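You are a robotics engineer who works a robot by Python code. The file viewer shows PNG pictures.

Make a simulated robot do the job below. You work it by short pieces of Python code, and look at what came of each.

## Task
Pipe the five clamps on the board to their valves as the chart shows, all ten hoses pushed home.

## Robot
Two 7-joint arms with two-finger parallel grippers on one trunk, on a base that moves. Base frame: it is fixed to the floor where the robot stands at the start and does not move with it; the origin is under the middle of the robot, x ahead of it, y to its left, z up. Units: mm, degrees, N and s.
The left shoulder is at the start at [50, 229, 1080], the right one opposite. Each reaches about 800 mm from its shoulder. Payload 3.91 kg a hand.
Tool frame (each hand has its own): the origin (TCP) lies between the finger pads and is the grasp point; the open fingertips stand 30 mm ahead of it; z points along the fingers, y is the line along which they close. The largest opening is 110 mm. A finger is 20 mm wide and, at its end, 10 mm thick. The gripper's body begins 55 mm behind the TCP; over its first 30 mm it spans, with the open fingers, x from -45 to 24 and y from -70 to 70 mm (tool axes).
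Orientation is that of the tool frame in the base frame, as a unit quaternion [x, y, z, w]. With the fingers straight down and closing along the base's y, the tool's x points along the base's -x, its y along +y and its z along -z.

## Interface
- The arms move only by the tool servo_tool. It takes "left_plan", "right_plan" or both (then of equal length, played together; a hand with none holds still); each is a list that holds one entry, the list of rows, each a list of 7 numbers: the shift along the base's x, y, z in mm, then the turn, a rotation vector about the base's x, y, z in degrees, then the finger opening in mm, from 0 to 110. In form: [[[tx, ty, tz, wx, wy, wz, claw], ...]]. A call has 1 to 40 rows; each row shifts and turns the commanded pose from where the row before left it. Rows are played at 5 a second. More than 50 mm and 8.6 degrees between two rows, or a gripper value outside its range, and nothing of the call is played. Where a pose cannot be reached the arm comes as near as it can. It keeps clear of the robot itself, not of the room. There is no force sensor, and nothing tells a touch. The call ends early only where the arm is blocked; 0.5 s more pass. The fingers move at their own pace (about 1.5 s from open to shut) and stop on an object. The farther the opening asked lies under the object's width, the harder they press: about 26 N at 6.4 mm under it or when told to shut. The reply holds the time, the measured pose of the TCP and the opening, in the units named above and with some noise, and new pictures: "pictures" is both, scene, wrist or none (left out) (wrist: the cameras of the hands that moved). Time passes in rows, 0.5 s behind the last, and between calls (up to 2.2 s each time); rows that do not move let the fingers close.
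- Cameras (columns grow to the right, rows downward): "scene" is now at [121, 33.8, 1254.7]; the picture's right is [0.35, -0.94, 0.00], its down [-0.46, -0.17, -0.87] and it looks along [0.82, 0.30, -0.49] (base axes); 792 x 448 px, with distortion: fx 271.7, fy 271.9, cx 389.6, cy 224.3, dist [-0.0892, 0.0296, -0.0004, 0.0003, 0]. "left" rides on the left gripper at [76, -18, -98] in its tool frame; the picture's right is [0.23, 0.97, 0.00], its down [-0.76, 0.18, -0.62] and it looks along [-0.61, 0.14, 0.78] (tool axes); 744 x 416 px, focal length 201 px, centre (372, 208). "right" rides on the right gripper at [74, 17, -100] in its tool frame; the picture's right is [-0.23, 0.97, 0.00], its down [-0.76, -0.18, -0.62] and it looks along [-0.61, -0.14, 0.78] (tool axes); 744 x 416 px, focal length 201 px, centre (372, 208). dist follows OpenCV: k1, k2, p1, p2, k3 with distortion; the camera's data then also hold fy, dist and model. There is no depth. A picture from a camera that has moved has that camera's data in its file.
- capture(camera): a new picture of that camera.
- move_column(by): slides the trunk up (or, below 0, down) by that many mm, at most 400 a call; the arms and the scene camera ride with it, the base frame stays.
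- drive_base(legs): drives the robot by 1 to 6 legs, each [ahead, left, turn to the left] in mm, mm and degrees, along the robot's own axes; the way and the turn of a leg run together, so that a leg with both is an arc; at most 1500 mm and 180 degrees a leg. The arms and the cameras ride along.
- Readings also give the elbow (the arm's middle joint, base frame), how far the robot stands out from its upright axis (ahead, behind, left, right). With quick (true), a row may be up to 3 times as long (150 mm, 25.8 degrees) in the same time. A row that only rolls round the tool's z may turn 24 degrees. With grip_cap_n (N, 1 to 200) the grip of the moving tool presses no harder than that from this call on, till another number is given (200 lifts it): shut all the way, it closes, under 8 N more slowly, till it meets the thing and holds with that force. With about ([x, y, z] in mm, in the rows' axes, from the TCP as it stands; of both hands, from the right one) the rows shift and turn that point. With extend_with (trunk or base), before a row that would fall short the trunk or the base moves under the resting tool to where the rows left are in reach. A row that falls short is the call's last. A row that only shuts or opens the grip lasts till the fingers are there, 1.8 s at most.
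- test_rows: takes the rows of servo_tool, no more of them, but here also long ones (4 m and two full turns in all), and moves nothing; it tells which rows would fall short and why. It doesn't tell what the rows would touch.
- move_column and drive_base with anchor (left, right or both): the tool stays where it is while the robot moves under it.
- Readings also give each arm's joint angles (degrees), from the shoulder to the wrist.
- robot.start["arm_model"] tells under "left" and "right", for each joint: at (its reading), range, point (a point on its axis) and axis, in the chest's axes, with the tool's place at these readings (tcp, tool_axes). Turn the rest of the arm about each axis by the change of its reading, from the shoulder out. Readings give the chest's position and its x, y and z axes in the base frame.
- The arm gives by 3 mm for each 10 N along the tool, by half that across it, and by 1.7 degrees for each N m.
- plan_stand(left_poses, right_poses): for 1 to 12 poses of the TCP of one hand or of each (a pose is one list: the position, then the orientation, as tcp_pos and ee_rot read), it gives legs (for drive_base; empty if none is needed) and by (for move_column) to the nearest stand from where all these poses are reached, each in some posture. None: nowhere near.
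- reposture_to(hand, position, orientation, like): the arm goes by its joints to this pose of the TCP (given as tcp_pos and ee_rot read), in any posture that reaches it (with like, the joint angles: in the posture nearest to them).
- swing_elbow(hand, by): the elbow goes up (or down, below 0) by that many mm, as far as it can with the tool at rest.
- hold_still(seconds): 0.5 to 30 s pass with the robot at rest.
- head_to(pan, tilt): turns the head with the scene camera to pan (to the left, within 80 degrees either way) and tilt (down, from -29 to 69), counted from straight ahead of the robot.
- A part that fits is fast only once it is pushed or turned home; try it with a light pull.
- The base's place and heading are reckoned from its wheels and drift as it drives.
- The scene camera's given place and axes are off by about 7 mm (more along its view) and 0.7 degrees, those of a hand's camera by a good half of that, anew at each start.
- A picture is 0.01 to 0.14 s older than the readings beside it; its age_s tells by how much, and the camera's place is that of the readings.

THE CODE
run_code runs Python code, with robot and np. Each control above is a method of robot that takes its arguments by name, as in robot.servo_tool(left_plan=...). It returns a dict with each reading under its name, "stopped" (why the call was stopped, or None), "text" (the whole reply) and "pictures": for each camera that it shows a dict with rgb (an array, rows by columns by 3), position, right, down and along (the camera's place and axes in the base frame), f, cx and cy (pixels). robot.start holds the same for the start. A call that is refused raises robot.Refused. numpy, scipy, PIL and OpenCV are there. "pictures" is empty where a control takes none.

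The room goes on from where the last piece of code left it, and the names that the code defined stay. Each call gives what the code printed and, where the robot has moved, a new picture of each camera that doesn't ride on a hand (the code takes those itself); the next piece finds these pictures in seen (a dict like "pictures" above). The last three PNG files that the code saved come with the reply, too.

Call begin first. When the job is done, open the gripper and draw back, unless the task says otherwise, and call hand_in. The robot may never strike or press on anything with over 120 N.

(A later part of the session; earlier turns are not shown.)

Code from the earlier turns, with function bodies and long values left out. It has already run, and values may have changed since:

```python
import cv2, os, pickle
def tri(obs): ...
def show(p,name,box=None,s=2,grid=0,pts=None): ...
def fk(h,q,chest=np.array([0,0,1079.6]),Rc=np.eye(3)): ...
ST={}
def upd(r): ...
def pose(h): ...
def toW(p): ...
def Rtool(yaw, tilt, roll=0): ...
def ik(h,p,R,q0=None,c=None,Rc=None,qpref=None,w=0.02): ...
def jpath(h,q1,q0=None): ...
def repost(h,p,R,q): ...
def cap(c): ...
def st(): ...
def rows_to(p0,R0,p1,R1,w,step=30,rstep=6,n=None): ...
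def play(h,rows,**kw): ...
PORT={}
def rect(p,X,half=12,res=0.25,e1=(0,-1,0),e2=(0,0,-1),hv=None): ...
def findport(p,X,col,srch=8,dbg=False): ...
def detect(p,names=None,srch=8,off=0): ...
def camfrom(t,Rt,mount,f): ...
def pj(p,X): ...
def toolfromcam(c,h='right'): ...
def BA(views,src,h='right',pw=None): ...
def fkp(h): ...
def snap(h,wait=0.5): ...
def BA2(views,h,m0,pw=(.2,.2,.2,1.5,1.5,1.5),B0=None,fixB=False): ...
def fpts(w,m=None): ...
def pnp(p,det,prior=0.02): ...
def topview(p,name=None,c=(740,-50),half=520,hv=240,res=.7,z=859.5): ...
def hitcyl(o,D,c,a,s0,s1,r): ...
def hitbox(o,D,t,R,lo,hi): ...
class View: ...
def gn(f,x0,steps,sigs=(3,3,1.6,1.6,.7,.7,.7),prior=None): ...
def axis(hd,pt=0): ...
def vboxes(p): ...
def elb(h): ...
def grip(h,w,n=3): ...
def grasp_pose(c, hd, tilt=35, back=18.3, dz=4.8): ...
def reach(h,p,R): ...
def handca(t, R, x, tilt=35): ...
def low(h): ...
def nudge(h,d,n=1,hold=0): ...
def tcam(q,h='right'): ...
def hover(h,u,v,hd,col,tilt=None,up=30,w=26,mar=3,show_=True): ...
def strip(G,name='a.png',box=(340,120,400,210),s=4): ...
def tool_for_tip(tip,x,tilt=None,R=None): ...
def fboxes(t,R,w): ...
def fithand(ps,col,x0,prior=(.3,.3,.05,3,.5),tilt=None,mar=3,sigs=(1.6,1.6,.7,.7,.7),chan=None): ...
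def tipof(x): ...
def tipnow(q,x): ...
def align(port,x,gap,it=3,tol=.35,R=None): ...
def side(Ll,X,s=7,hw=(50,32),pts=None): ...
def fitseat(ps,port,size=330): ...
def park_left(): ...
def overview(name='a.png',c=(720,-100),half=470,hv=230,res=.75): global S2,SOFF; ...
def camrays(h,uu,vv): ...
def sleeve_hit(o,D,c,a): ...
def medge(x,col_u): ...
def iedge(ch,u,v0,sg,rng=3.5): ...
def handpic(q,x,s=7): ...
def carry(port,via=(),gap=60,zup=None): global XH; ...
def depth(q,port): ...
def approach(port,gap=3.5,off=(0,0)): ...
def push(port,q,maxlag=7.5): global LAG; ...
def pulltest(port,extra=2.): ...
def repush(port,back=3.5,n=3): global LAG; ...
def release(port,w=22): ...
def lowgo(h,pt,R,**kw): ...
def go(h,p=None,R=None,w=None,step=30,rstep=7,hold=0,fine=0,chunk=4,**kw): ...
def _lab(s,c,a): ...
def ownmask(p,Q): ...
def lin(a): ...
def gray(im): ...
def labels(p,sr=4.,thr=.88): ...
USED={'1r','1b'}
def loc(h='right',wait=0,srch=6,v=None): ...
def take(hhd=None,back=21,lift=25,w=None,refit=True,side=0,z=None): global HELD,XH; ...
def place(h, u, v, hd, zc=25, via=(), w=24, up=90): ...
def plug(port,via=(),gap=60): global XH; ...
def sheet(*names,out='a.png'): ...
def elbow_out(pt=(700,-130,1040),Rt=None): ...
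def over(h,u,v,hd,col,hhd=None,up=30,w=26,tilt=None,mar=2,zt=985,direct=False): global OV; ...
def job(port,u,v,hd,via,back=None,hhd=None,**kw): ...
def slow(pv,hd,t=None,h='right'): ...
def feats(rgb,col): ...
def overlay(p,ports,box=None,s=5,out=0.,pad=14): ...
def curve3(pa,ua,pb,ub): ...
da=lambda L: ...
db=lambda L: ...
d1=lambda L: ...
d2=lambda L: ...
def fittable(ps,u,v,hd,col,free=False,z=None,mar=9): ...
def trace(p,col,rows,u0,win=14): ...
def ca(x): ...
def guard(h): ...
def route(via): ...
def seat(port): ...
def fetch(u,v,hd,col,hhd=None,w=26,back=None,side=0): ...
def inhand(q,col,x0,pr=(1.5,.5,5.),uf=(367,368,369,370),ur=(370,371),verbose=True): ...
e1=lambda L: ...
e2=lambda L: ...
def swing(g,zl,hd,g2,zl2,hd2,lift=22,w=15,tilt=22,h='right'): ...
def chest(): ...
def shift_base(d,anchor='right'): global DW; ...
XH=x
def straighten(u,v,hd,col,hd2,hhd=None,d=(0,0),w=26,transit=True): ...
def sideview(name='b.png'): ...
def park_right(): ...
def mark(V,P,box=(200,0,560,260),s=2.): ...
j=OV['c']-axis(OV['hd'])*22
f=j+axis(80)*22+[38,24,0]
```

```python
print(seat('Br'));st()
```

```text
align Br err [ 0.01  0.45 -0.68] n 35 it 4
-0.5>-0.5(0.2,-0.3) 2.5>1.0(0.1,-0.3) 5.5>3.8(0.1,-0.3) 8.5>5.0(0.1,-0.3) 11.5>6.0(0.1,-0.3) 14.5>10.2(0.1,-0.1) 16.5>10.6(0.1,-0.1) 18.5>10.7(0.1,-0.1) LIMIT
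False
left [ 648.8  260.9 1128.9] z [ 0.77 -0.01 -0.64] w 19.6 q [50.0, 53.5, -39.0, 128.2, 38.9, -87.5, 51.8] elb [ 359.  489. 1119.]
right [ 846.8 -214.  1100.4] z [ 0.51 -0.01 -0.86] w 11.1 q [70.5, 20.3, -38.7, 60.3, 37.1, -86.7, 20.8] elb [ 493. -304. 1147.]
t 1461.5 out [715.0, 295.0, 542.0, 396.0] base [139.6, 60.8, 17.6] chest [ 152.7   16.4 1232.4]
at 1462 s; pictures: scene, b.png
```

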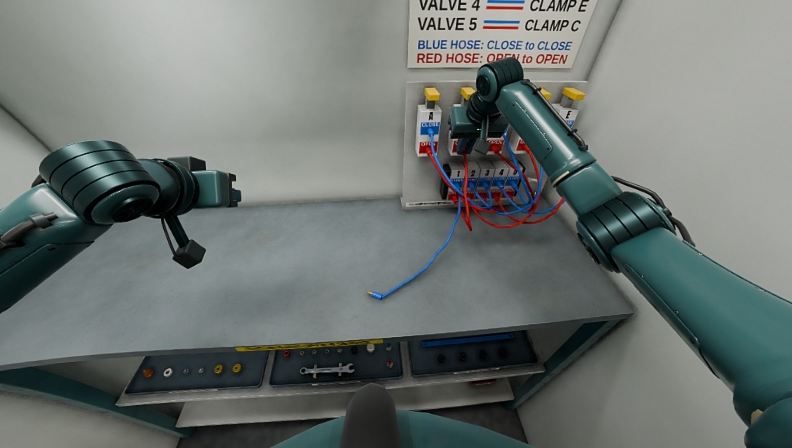

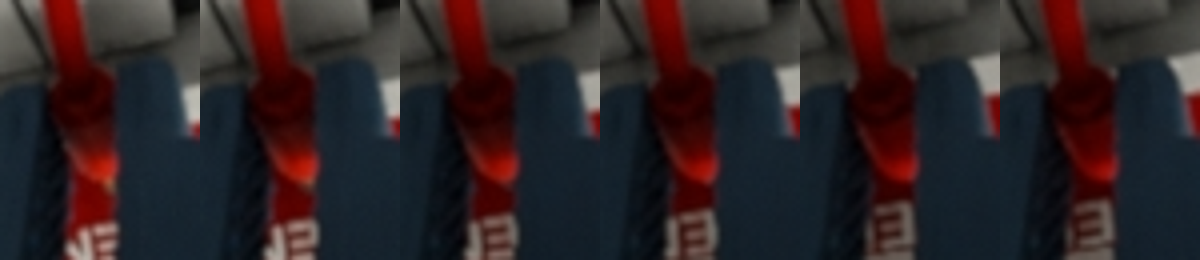

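```python
d=pulltest('Br',2.5)
if d<1: release('Br');USED.add('Br')
st()
```

```text
pull: 10.7 -> 10.7
n 50
left [ 650.4  260.1 1130.4] z [ 0.77 -0.01 -0.64] w 19.6 q [50.0, 53.4, -39.0, 128.1, 38.9, -87.5, 51.7] elb [ 359.  489. 1119.]
right [ 807.2 -214.2 1151.4] z [ 0.53 -0.01 -0.85] w 22.4 q [70.7, 25.5, -37.5, 75.4, 40.1, -96.3, 26.2] elb [ 482. -330. 1153.]
t 1465.8 out [676.0, 295.0, 542.0, 425.0] base [139.7, 60.8, 17.6] chest [ 153.5   16.8 1231.3]
at 1466 s; pictures: scene, a.png
```

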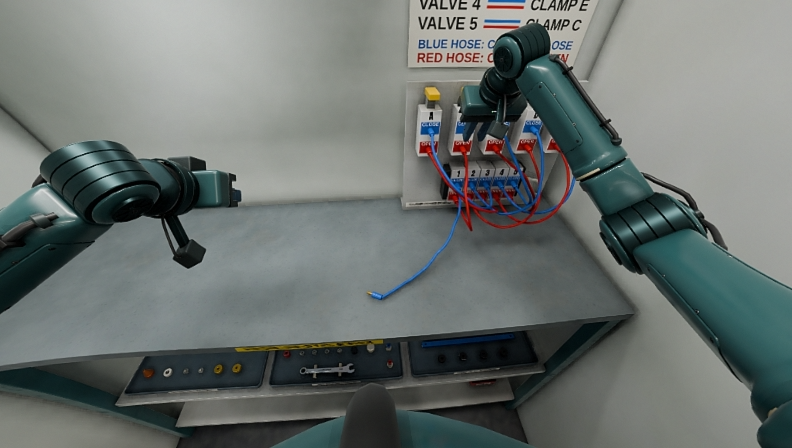

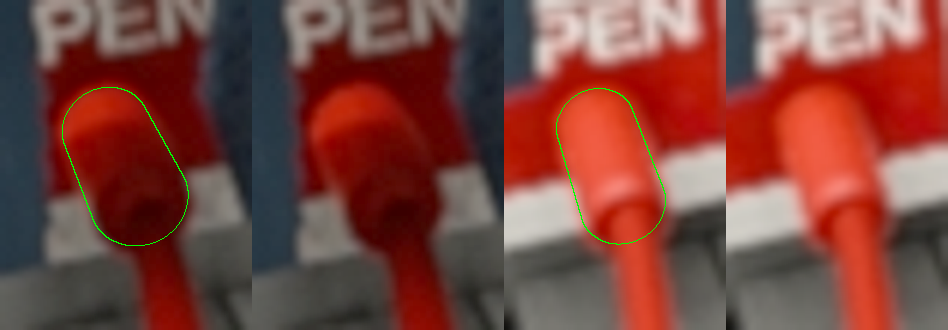

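```python
go('right',[690,-190,1160],Rtool(10,42),chunk=3)
f=straighten(625,24,62,'b',103);print(f)
if f is not False: print(over('right',f[0],f[1],103,'b',direct=True,up=25,w=26))
st()
```

```text
fit [622.1  25.1 857.4] 62.1 17
refit [623.5  25.3 857.4] 61.9 20
low [617.6  14.3 850.8] want [617.9  14.7 849.7]
w 11.7 11.7
inhand [11.   7.2 -4.8] tip [24.   4.8  0.4] F182.4/97 F182.4/91 F182.3/96 F182.2/102 R158.2/1 R159.4/3 res [-0.   0.   0.1  0.  -0.7  0.1]
w 11.7
[606.9   27.13 857.43]
fit [605.8  25.2 857.4] 102.4 23
True
left [ 650.4  260.1 1130.4] z [ 0.77 -0.01 -0.64] w 19.6 q [50.0, 53.4, -39.0, 128.1, 38.9, -87.5, 51.7] elb [ 355.  491. 1114.]
right [612.8   2.5 910.3] z [-0.11  0.49 -0.87] w 25.5 q [48.2, 22.4, -58.3, 86.7, 74.3, -79.2, -52.4] elb [ 435. -313. 1044.]
t 1489.1 out [529.0, 295.0, 542.0, 404.0] base [139.7, 60.8, 17.6] chest [ 153.5   16.8 1231.3]
at 1489 s; pictures: scene, a.png, b.png
```

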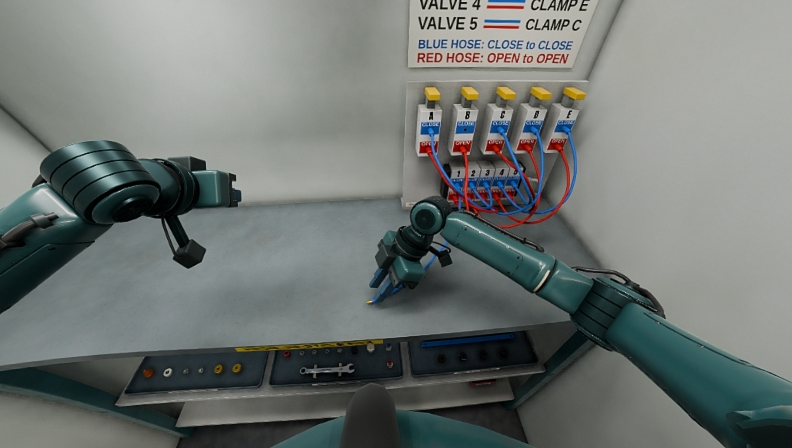

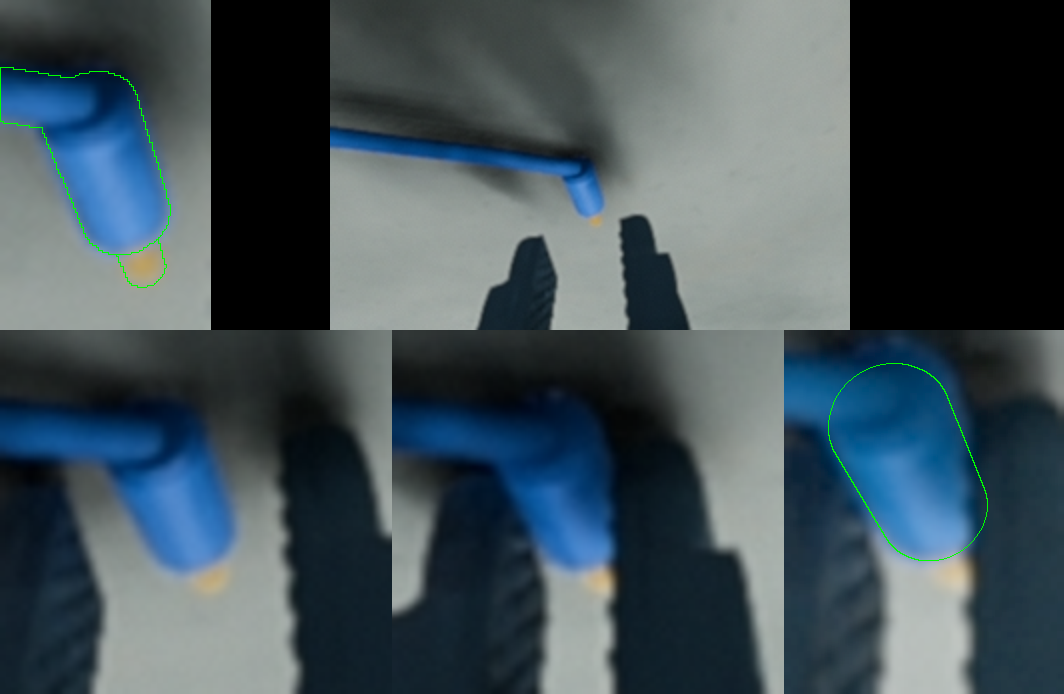

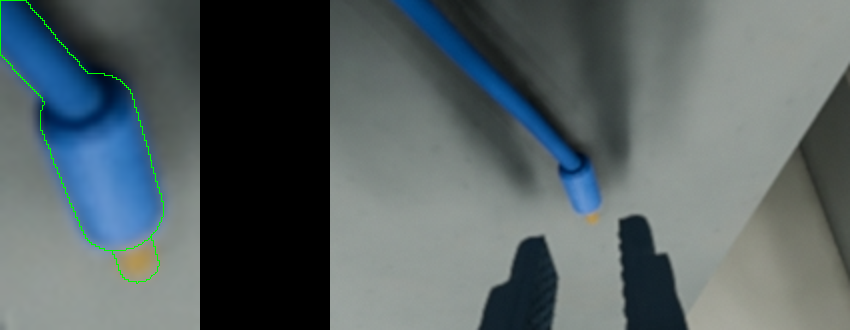

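```python
take(back=21.5,lift=20)
assert 18<XH[0]<23.5 and abs(XH[2])<6 and ST['right_width']>10.5
os.replace('a.png','b.png')
route([([625,-25,960],90,33),([630,-90,1030],55,38),([645,-165,1100],20,40),([685,-200,1145],3,38)])
carry('Bb',via=[([750,-213,1153],0)]);st()
```

```text
refit [605.   25.3 857.4] 102.9 20
low [609.7   4.3 850.1] want [609.7   4.3 849.7]
w 11.7 11.7
inhand [20.8  7.3  2.2] tip [33.8  8.4  0.4] F188.8/70 F189.3/66 F189.6/60 F190.0/57 R162.5/90 R163.4/102 res [ 0.   0.   0.1 -0.1  0.3 -0. ]
inhand [21.1  7.3 -0.4] tip [34.1  7.1  0.4] F187.8/88 F188.9/122 F189.3/150 F189.5/130 R163.2/50 R163.6/50 res [ 0.5 -0.  -0.1 -0.1 -0.1  0.1]
n 29
left [ 650.4  260.1 1130.4] z [ 0.77 -0.01 -0.64] w 19.6 q [49.9, 53.5, -39.1, 128.2, 38.8, -87.5, 51.8] elb [ 357.  489. 1121.]
right [ 775.1 -215.  1148.5] z [ 0.47 -0.01 -0.89] w 11.7 q [69.1, 27.9, -37.2, 81.6, 43.7, -102.6, 28.8] elb [ 475. -345. 1150.]
t 1512.0 out [642.0, 295.0, 542.0, 437.0] base [139.7, 60.8, 17.6] chest [ 155.1   16.2 1232. ]
at 1512 s; pictures: scene, b.png, a.png
```

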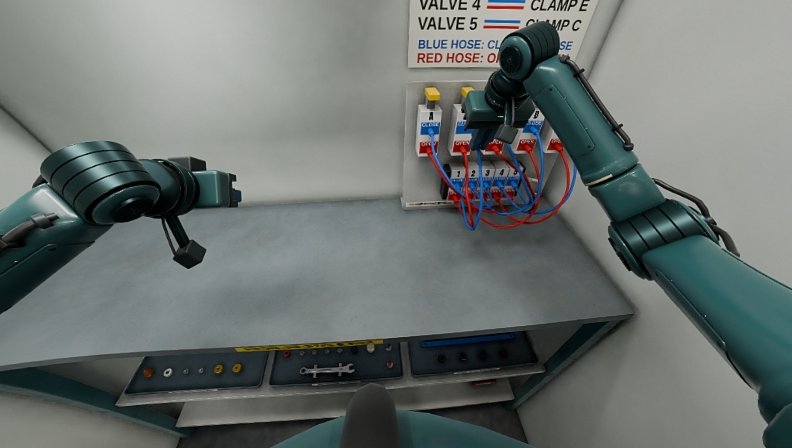

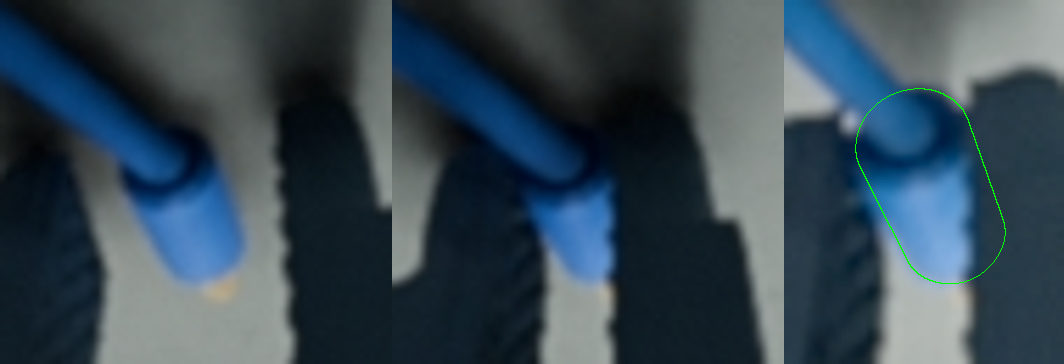

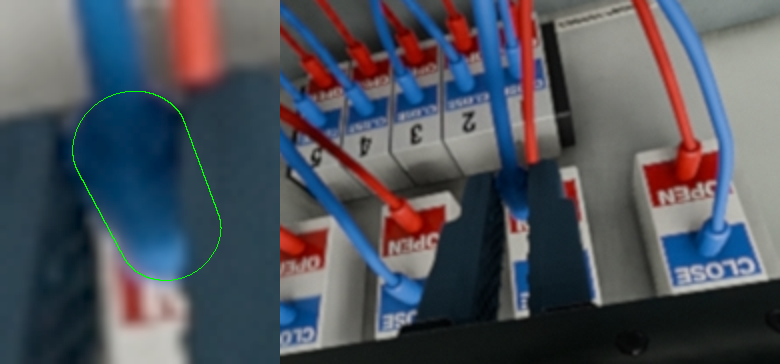

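```python
print(seat('Bb'));st()
```

```text
align Bb err [-0.54 -0.09 -0.23] n 49 it 2
0.0>-0.9(-0.0,0.0) 3.0>1.3(-0.1,0.3) 6.0>4.2(-0.1,0.3) 9.0>5.5(-0.1,0.3) 12.0>6.4(-0.1,0.3) 15.0>10.4(-0.1,0.3) 17.0>11.5(-0.1,0.3) 19.0>11.5(-0.1,0.3)
pull: 11.5 -> 11.4
n 44
True
left [ 650.9  260.1 1128.3] z [ 0.77 -0.01 -0.64] w 19.6 q [49.9, 53.5, -39.1, 128.2, 38.8, -87.5, 51.8] elb [ 360.  492. 1119.]
right [ 805.6 -216.4 1200.8] z [ 0.51 -0.01 -0.86] w 22.5 q [77.4, 23.5, -37.0, 71.0, 41.3, -101.5, 24.5] elb [ 496. -322. 1183.]
t 1522.9 out [674.0, 295.0, 542.0, 414.0] base [139.7, 60.8, 17.6] chest [ 154.7   16.6 1232.2]
at 1523 s; pictures: scene, a.png
```

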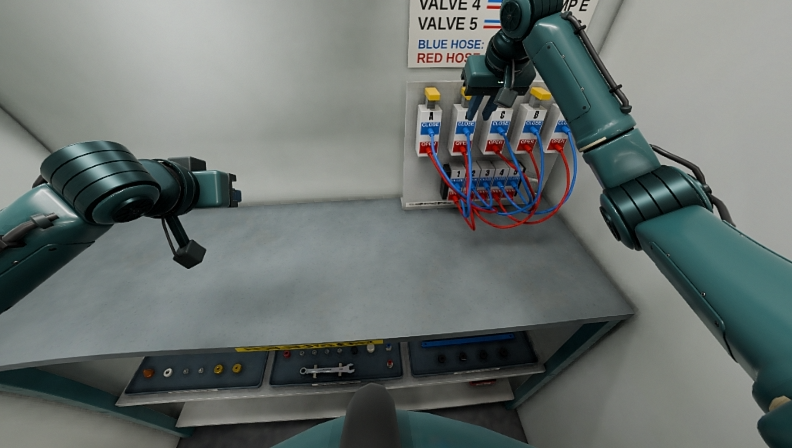

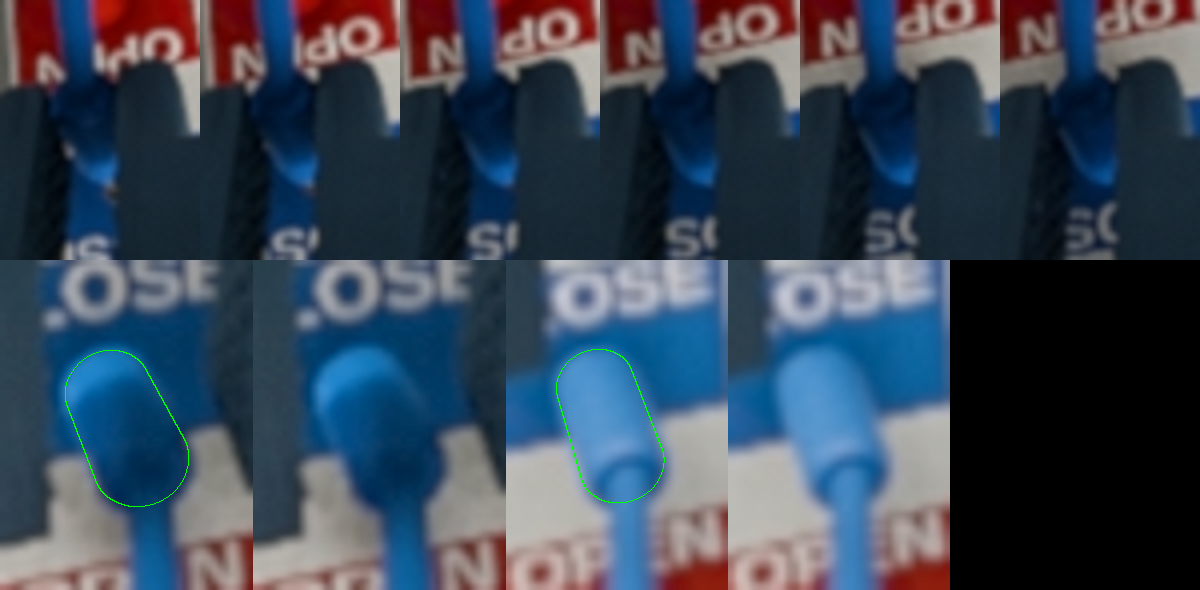

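```python
go('right',[770,-216,1200],Rtool(0,36),w=100)
Q={}
for k in 'ABCDE':
    v=PORT[k+'b'][1]
    go('right',[795,max(v+(0 if k!='E' else 25),-440),1192],Rtool(0,38),w=100,chunk=3);Q[k]=loc('right',.5);print(k,Q[k]['n'],elb('right').round())
ims=[]
for k in 'ABCDE':
    im=overlay(Q[k],[k+'b',k+'r'],s=6,pad=13);o=np.zeros((560,280,3),np.uint8);hh=min(560,im.shape[0]);ww=min(280,im.shape[1]);o[:hh,:ww]=im[:hh,:ww];ims.append(o)
show(np.hstack(ims),'a.png',s=1);st()
```

```text
A 42 [ 500. -296. 1164.]
B 45 [ 478. -348. 1160.]
C 49 [ 456. -384. 1159.]
D 40 [ 437. -411. 1168.]
E 33 [ 443. -401. 1159.]
left [ 650.9  260.1 1128.2] z [ 0.77 -0.01 -0.64] w 19.6 q [50.2, 53.4, -39.0, 128.1, 39.1, -87.7, 51.7] elb [ 361.  492. 1116.]
right [ 796.9 -439.4 1194.7] z [ 0.62  0.   -0.79] w 99.6 q [68.9, 39.2, -14.7, 65.0, 40.5, -92.4, -4.6] elb [ 443. -401. 1159.]
t 1534.5 out [664.0, 295.0, 542.0, 527.0] base [139.7, 60.8, 17.6] chest [ 154.8   16.4 1229.9]
at 1535 s; pictures: scene, a.png
```

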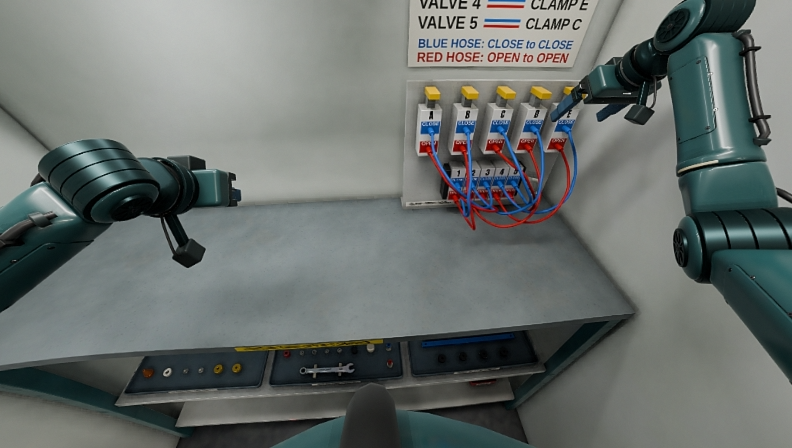

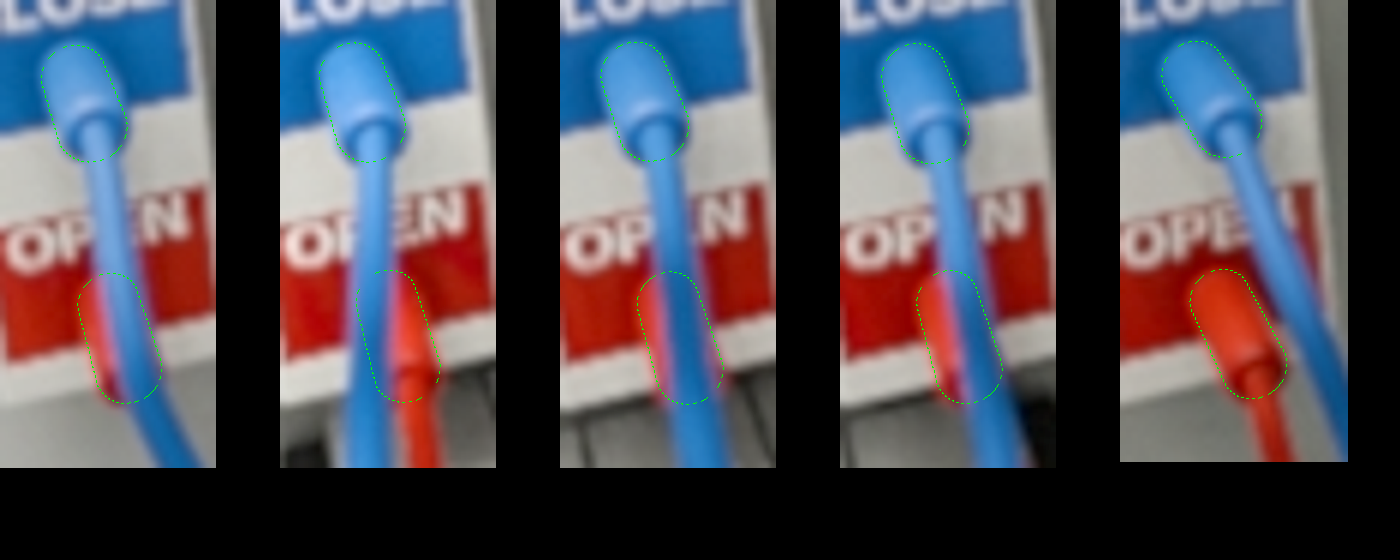

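```python
ims=[]
for k,n in zip('ABCDE','BCBCD'):
    im=overlay(Q[n],[k+'b',k+'r'],s=5.2,pad=9);o=np.zeros((440,280,3),np.uint8);hh=min(440,im.shape[0]);ww=min(280,im.shape[1]);o[:hh,:ww]=im[:hh,:ww];ims.append(o)
show(np.hstack(ims),'a.png',s=1)
go('right',[740,-380,1200],Rtool(0,44),chunk=3);park_right()
go('left',[720,-20,1060],Rtool(-62,55),w=105);go('left',[770,-60,1020],Rtool(-62,55),w=105)
L1=loc('left',.5);print(L1['n'])
show(overlay(L1,[a+b for a in '12345' for b in 'rb'],s=9),'b.png',s=1)
go('left',[770,-10,1140],Rtool(-66,55),w=105);L2=loc('left',.5);print(L2['n'])
show(overlay(L2,[a+b for a in 'ABCDE' for b in 'rb'],s=8),'c.png',s=1);st()
```

```text
4
6
left [ 772.9  -10.3 1141.5] z [ 0.33 -0.75 -0.57] w 104.6 q [70.8, 14.2, -51.4, 70.7, 80.4, -62.3, -24.0] elb [ 495.  312. 1145.]
right [ 699.1 -329.8 1200.3] z [ 0.74 -0.2  -0.64] w 99.6 q [49.1, 39.2, -12.0, 112.6, 28.1, -104.5, 31.3] elb [ 403. -403. 1087.]
t 1545.6 out [687.0, 295.0, 364.0, 493.0] base [139.7, 60.8, 17.6] chest [ 154.6   16.3 1231. ]
at 1546 s; pictures: scene, a.png, b.png, c.png
```

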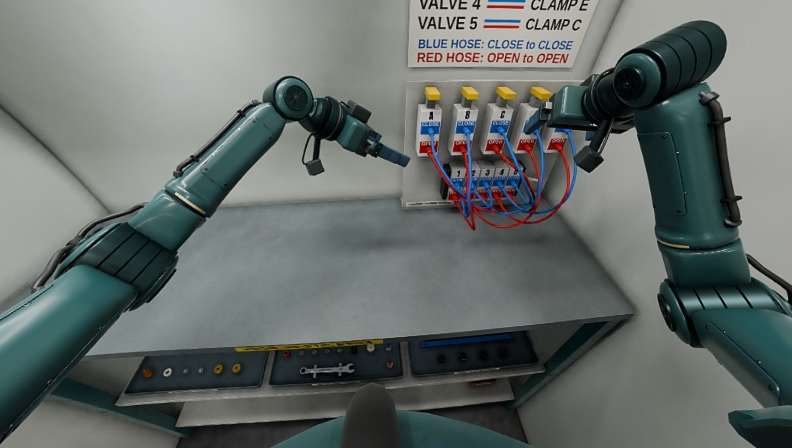

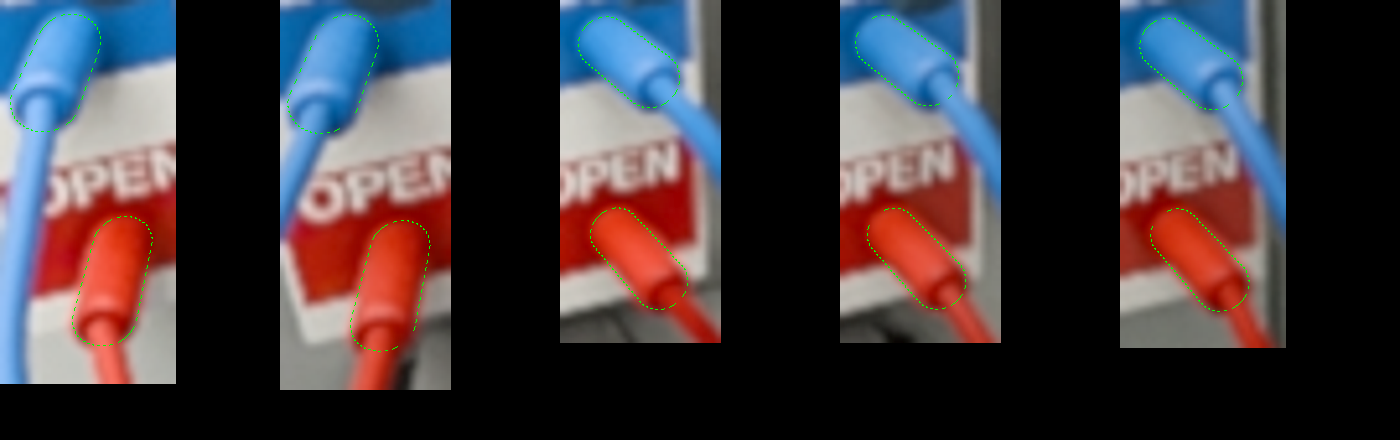

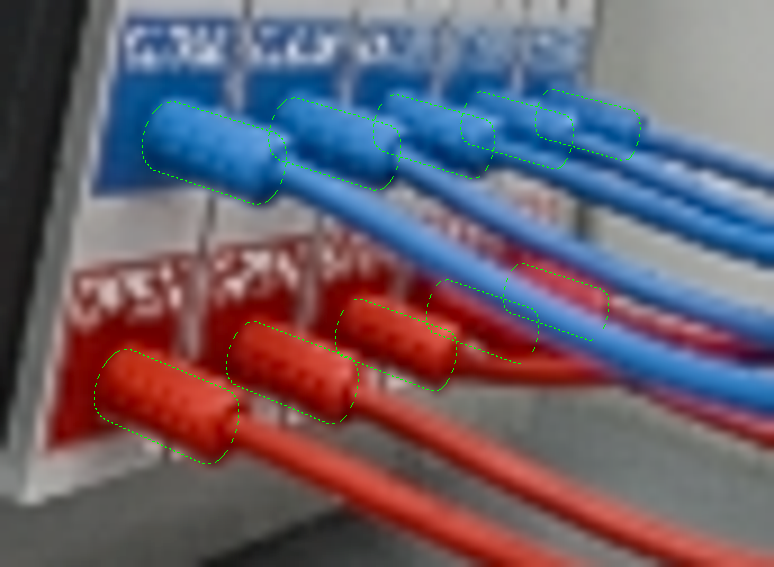

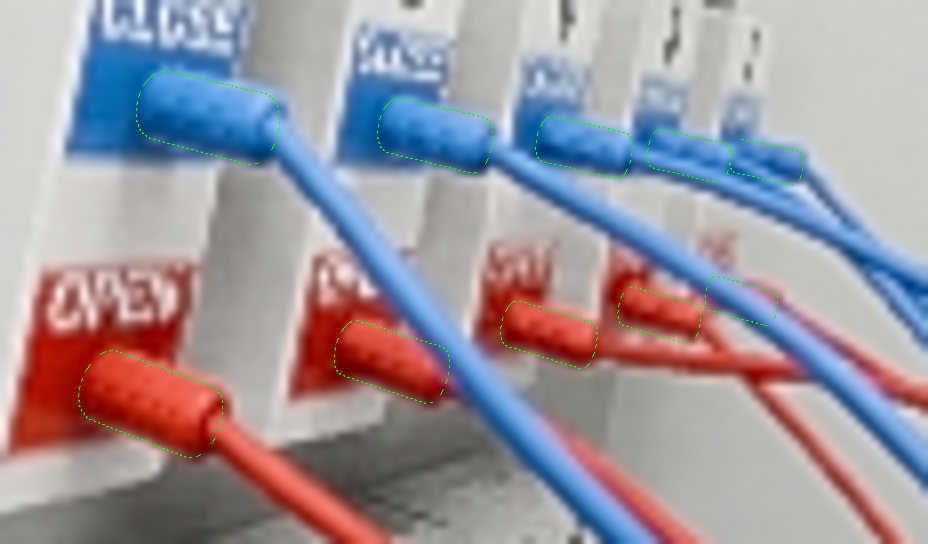

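```python
go('left',[700,40,1140],Rtool(-40,52),w=105);go('left',[620,260,1130],Rtool(0,50),w=100)
go('right',[640,-330,1180],Rtool(-10,50),w=100,chunk=3)
upd(robot.hold_still(seconds=5))
show(overlay(Q['D'],[a+b for a in '12345' for b in 'rb'],s=7),'b.png',s=1)
r=robot.head_to(pan=-30,tilt=12);upd(r);S=cap('scene');show(S,'a.png',box=(230,20,560,440),s=2.6);st()
```

```text
left [ 618.5  259.  1130.6] z [ 0.77 -0.   -0.64] w 99.5 q [54.2, 59.8, -44.8, 134.9, 41.8, -87.4, 58.9] elb [ 344.  510. 1141.]
right [ 640.5 -329.2 1180.3] z [ 0.75 -0.14 -0.64] w 99.6 q [36.9, 34.5, 2.1, 125.9, 27.7, -110.8, 22.9] elb [ 379. -386. 1038.]
t 1558.8 out [523.0, 295.0, 559.0, 474.0] base [139.7, 60.8, 17.6] chest [ 154.    16.9 1231.7]
at 1559 s; pictures: scene, b.png, a.png
```

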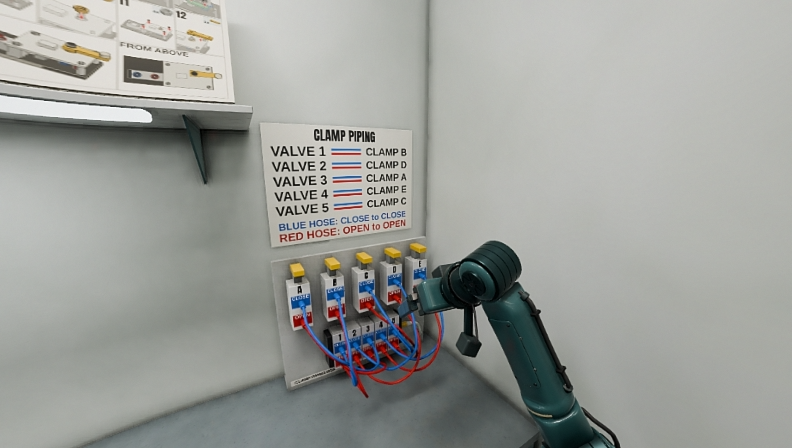

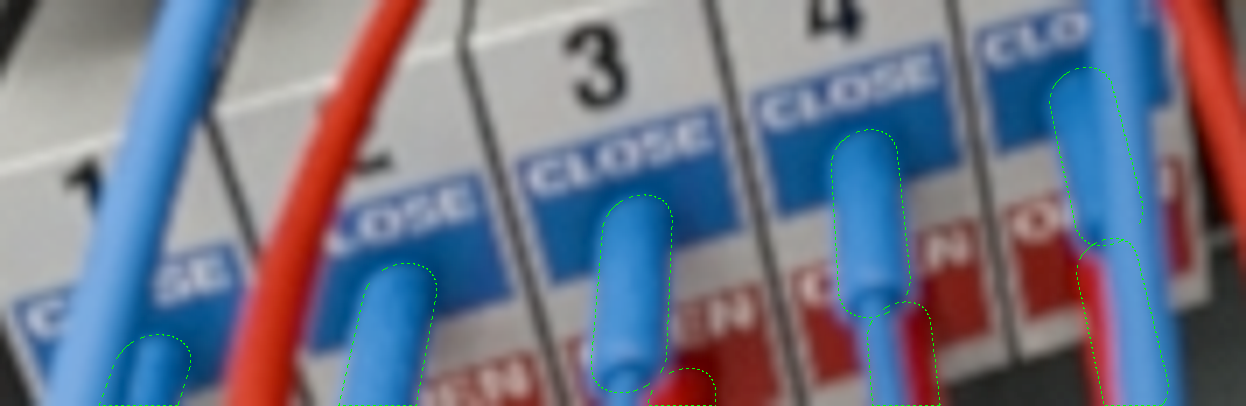

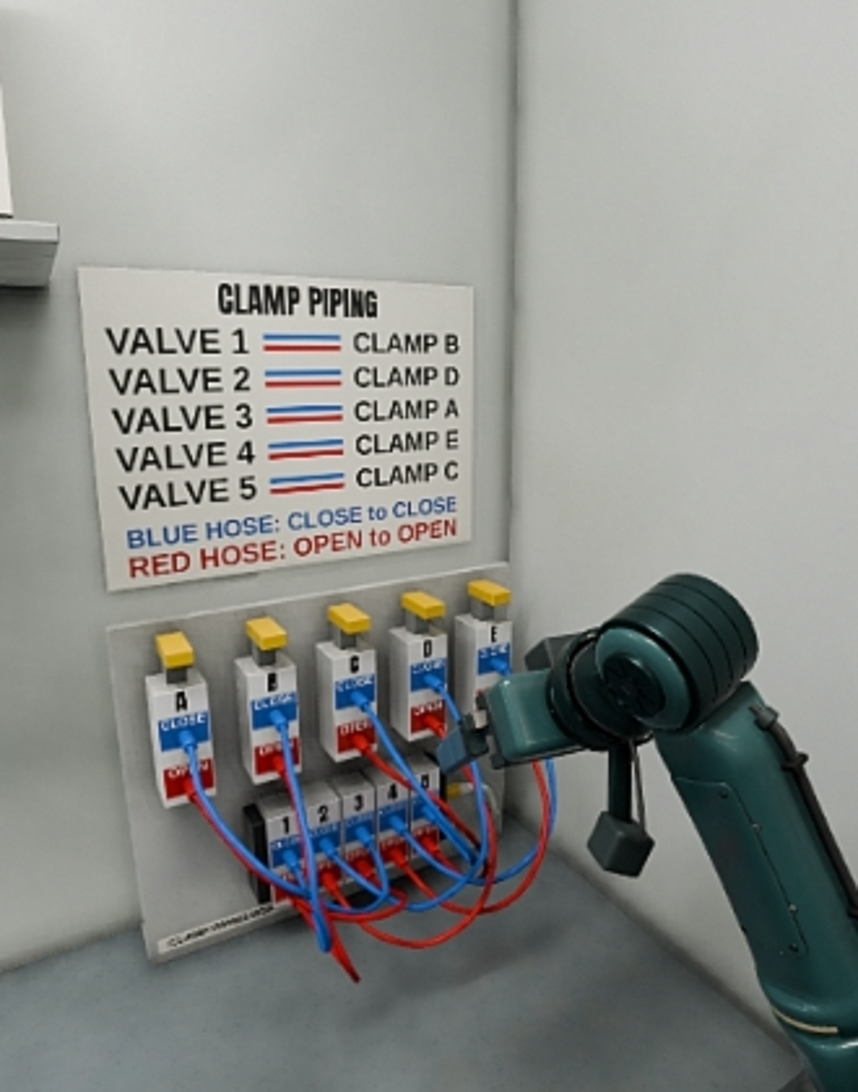

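```python
go('right',[620,-290,1080],Rtool(0,55),w=100,chunk=3);go('right',[620,-270,1020],Rtool(0,60),w=100,chunk=2)
q=loc('right',.5);print(q['n'])
show(overlay(q,[a+b for a in '12345' for b in 'rb'],s=9),'b.png',s=1)
show(np.array(show(q,None,box=(150,30,520,280),s=3.4))[::-1,::-1],'a.png',s=1)
go('right',[600,-300,1130],Rtool(-5,55),w=100,chunk=3)
upd(robot.head_to(pan=-15,tilt=32));st()
```

```text
28
left [ 618.5  259.  1130.6] z [ 0.77 -0.   -0.64] w 99.5 q [54.3, 59.8, -44.8, 134.9, 41.9, -87.4, 58.8] elb [ 344.  510. 1141.]
right [ 599.2 -302.5 1128.7] z [ 0.81 -0.07 -0.58] w 99.6 q [16.4, 34.9, 7.4, 139.5, 27.5, -98.9, 24.3] elb [ 299. -391.  994.]
t 1567.6 out [496.0, 295.0, 559.0, 478.0] base [139.7, 60.8, 17.6] chest [ 154.    16.9 1231.4]
at 1568 s; pictures: scene, b.png, a.png
```

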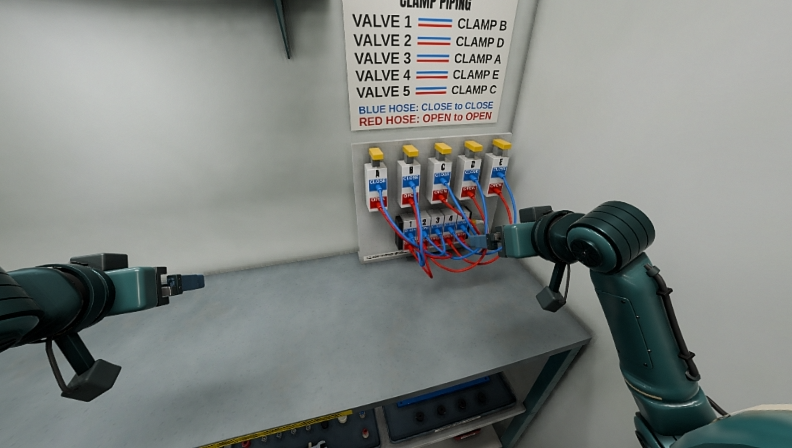

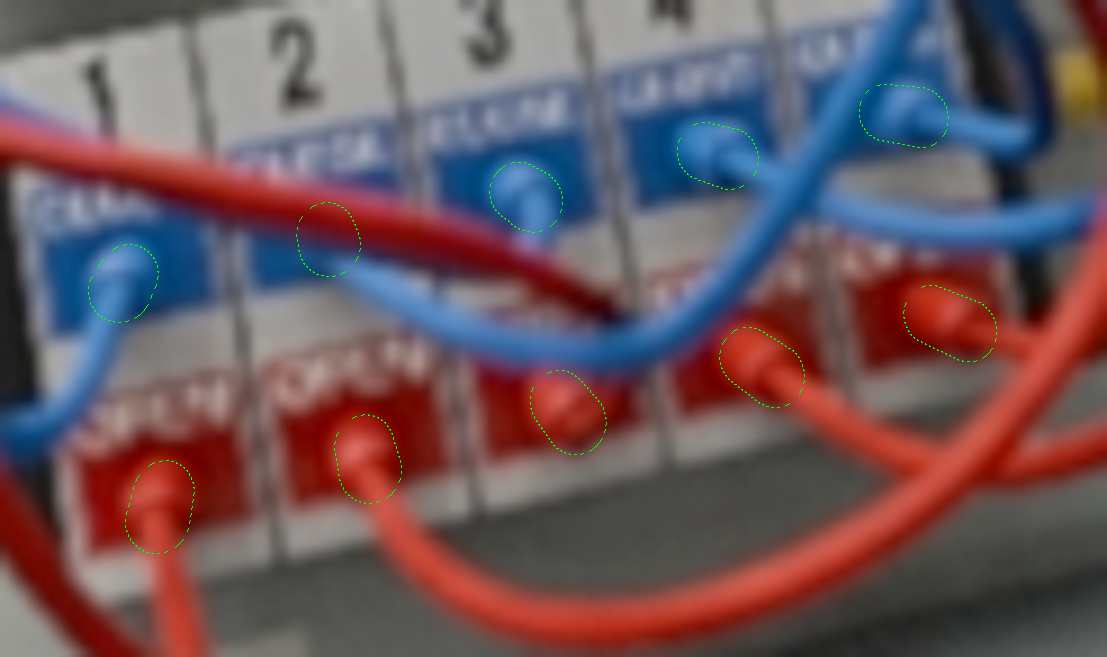

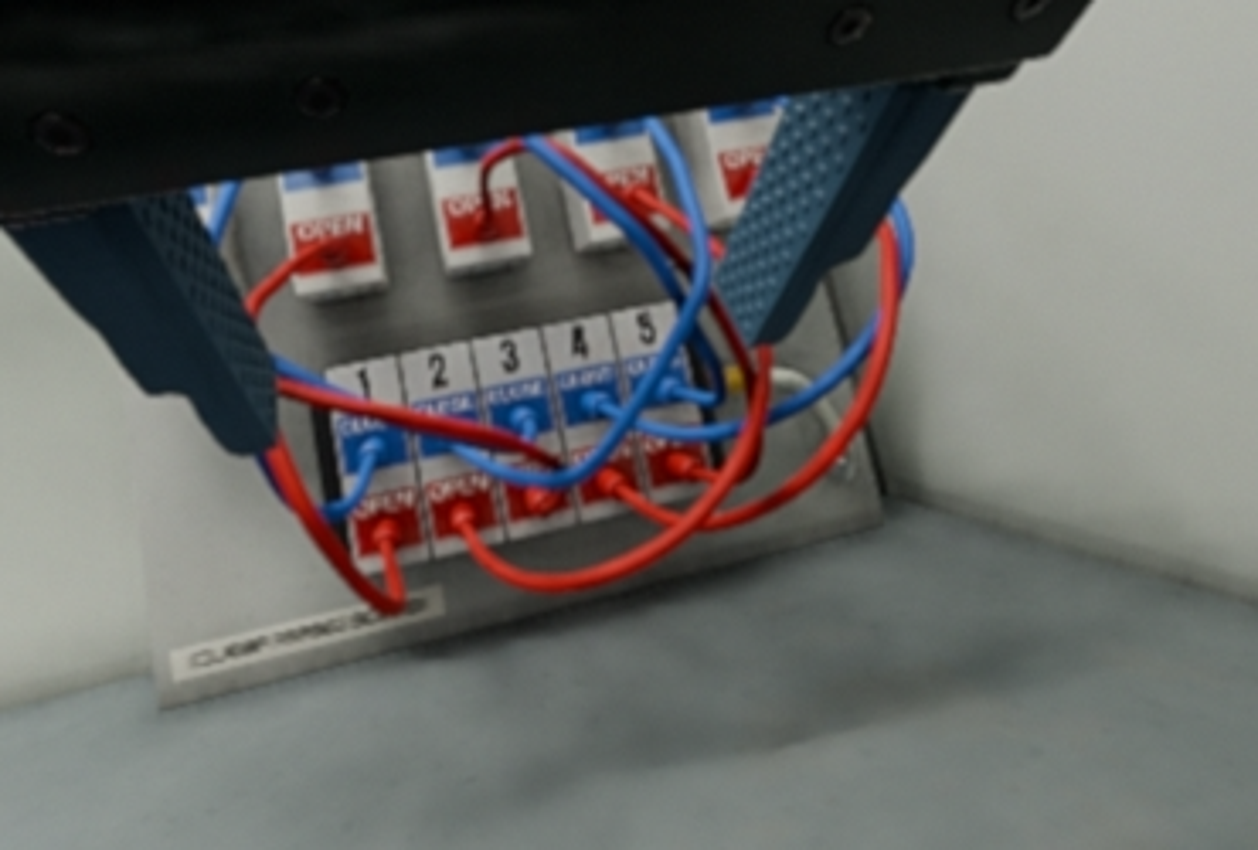

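Request:
hand_in()

```text
Handed in.
```

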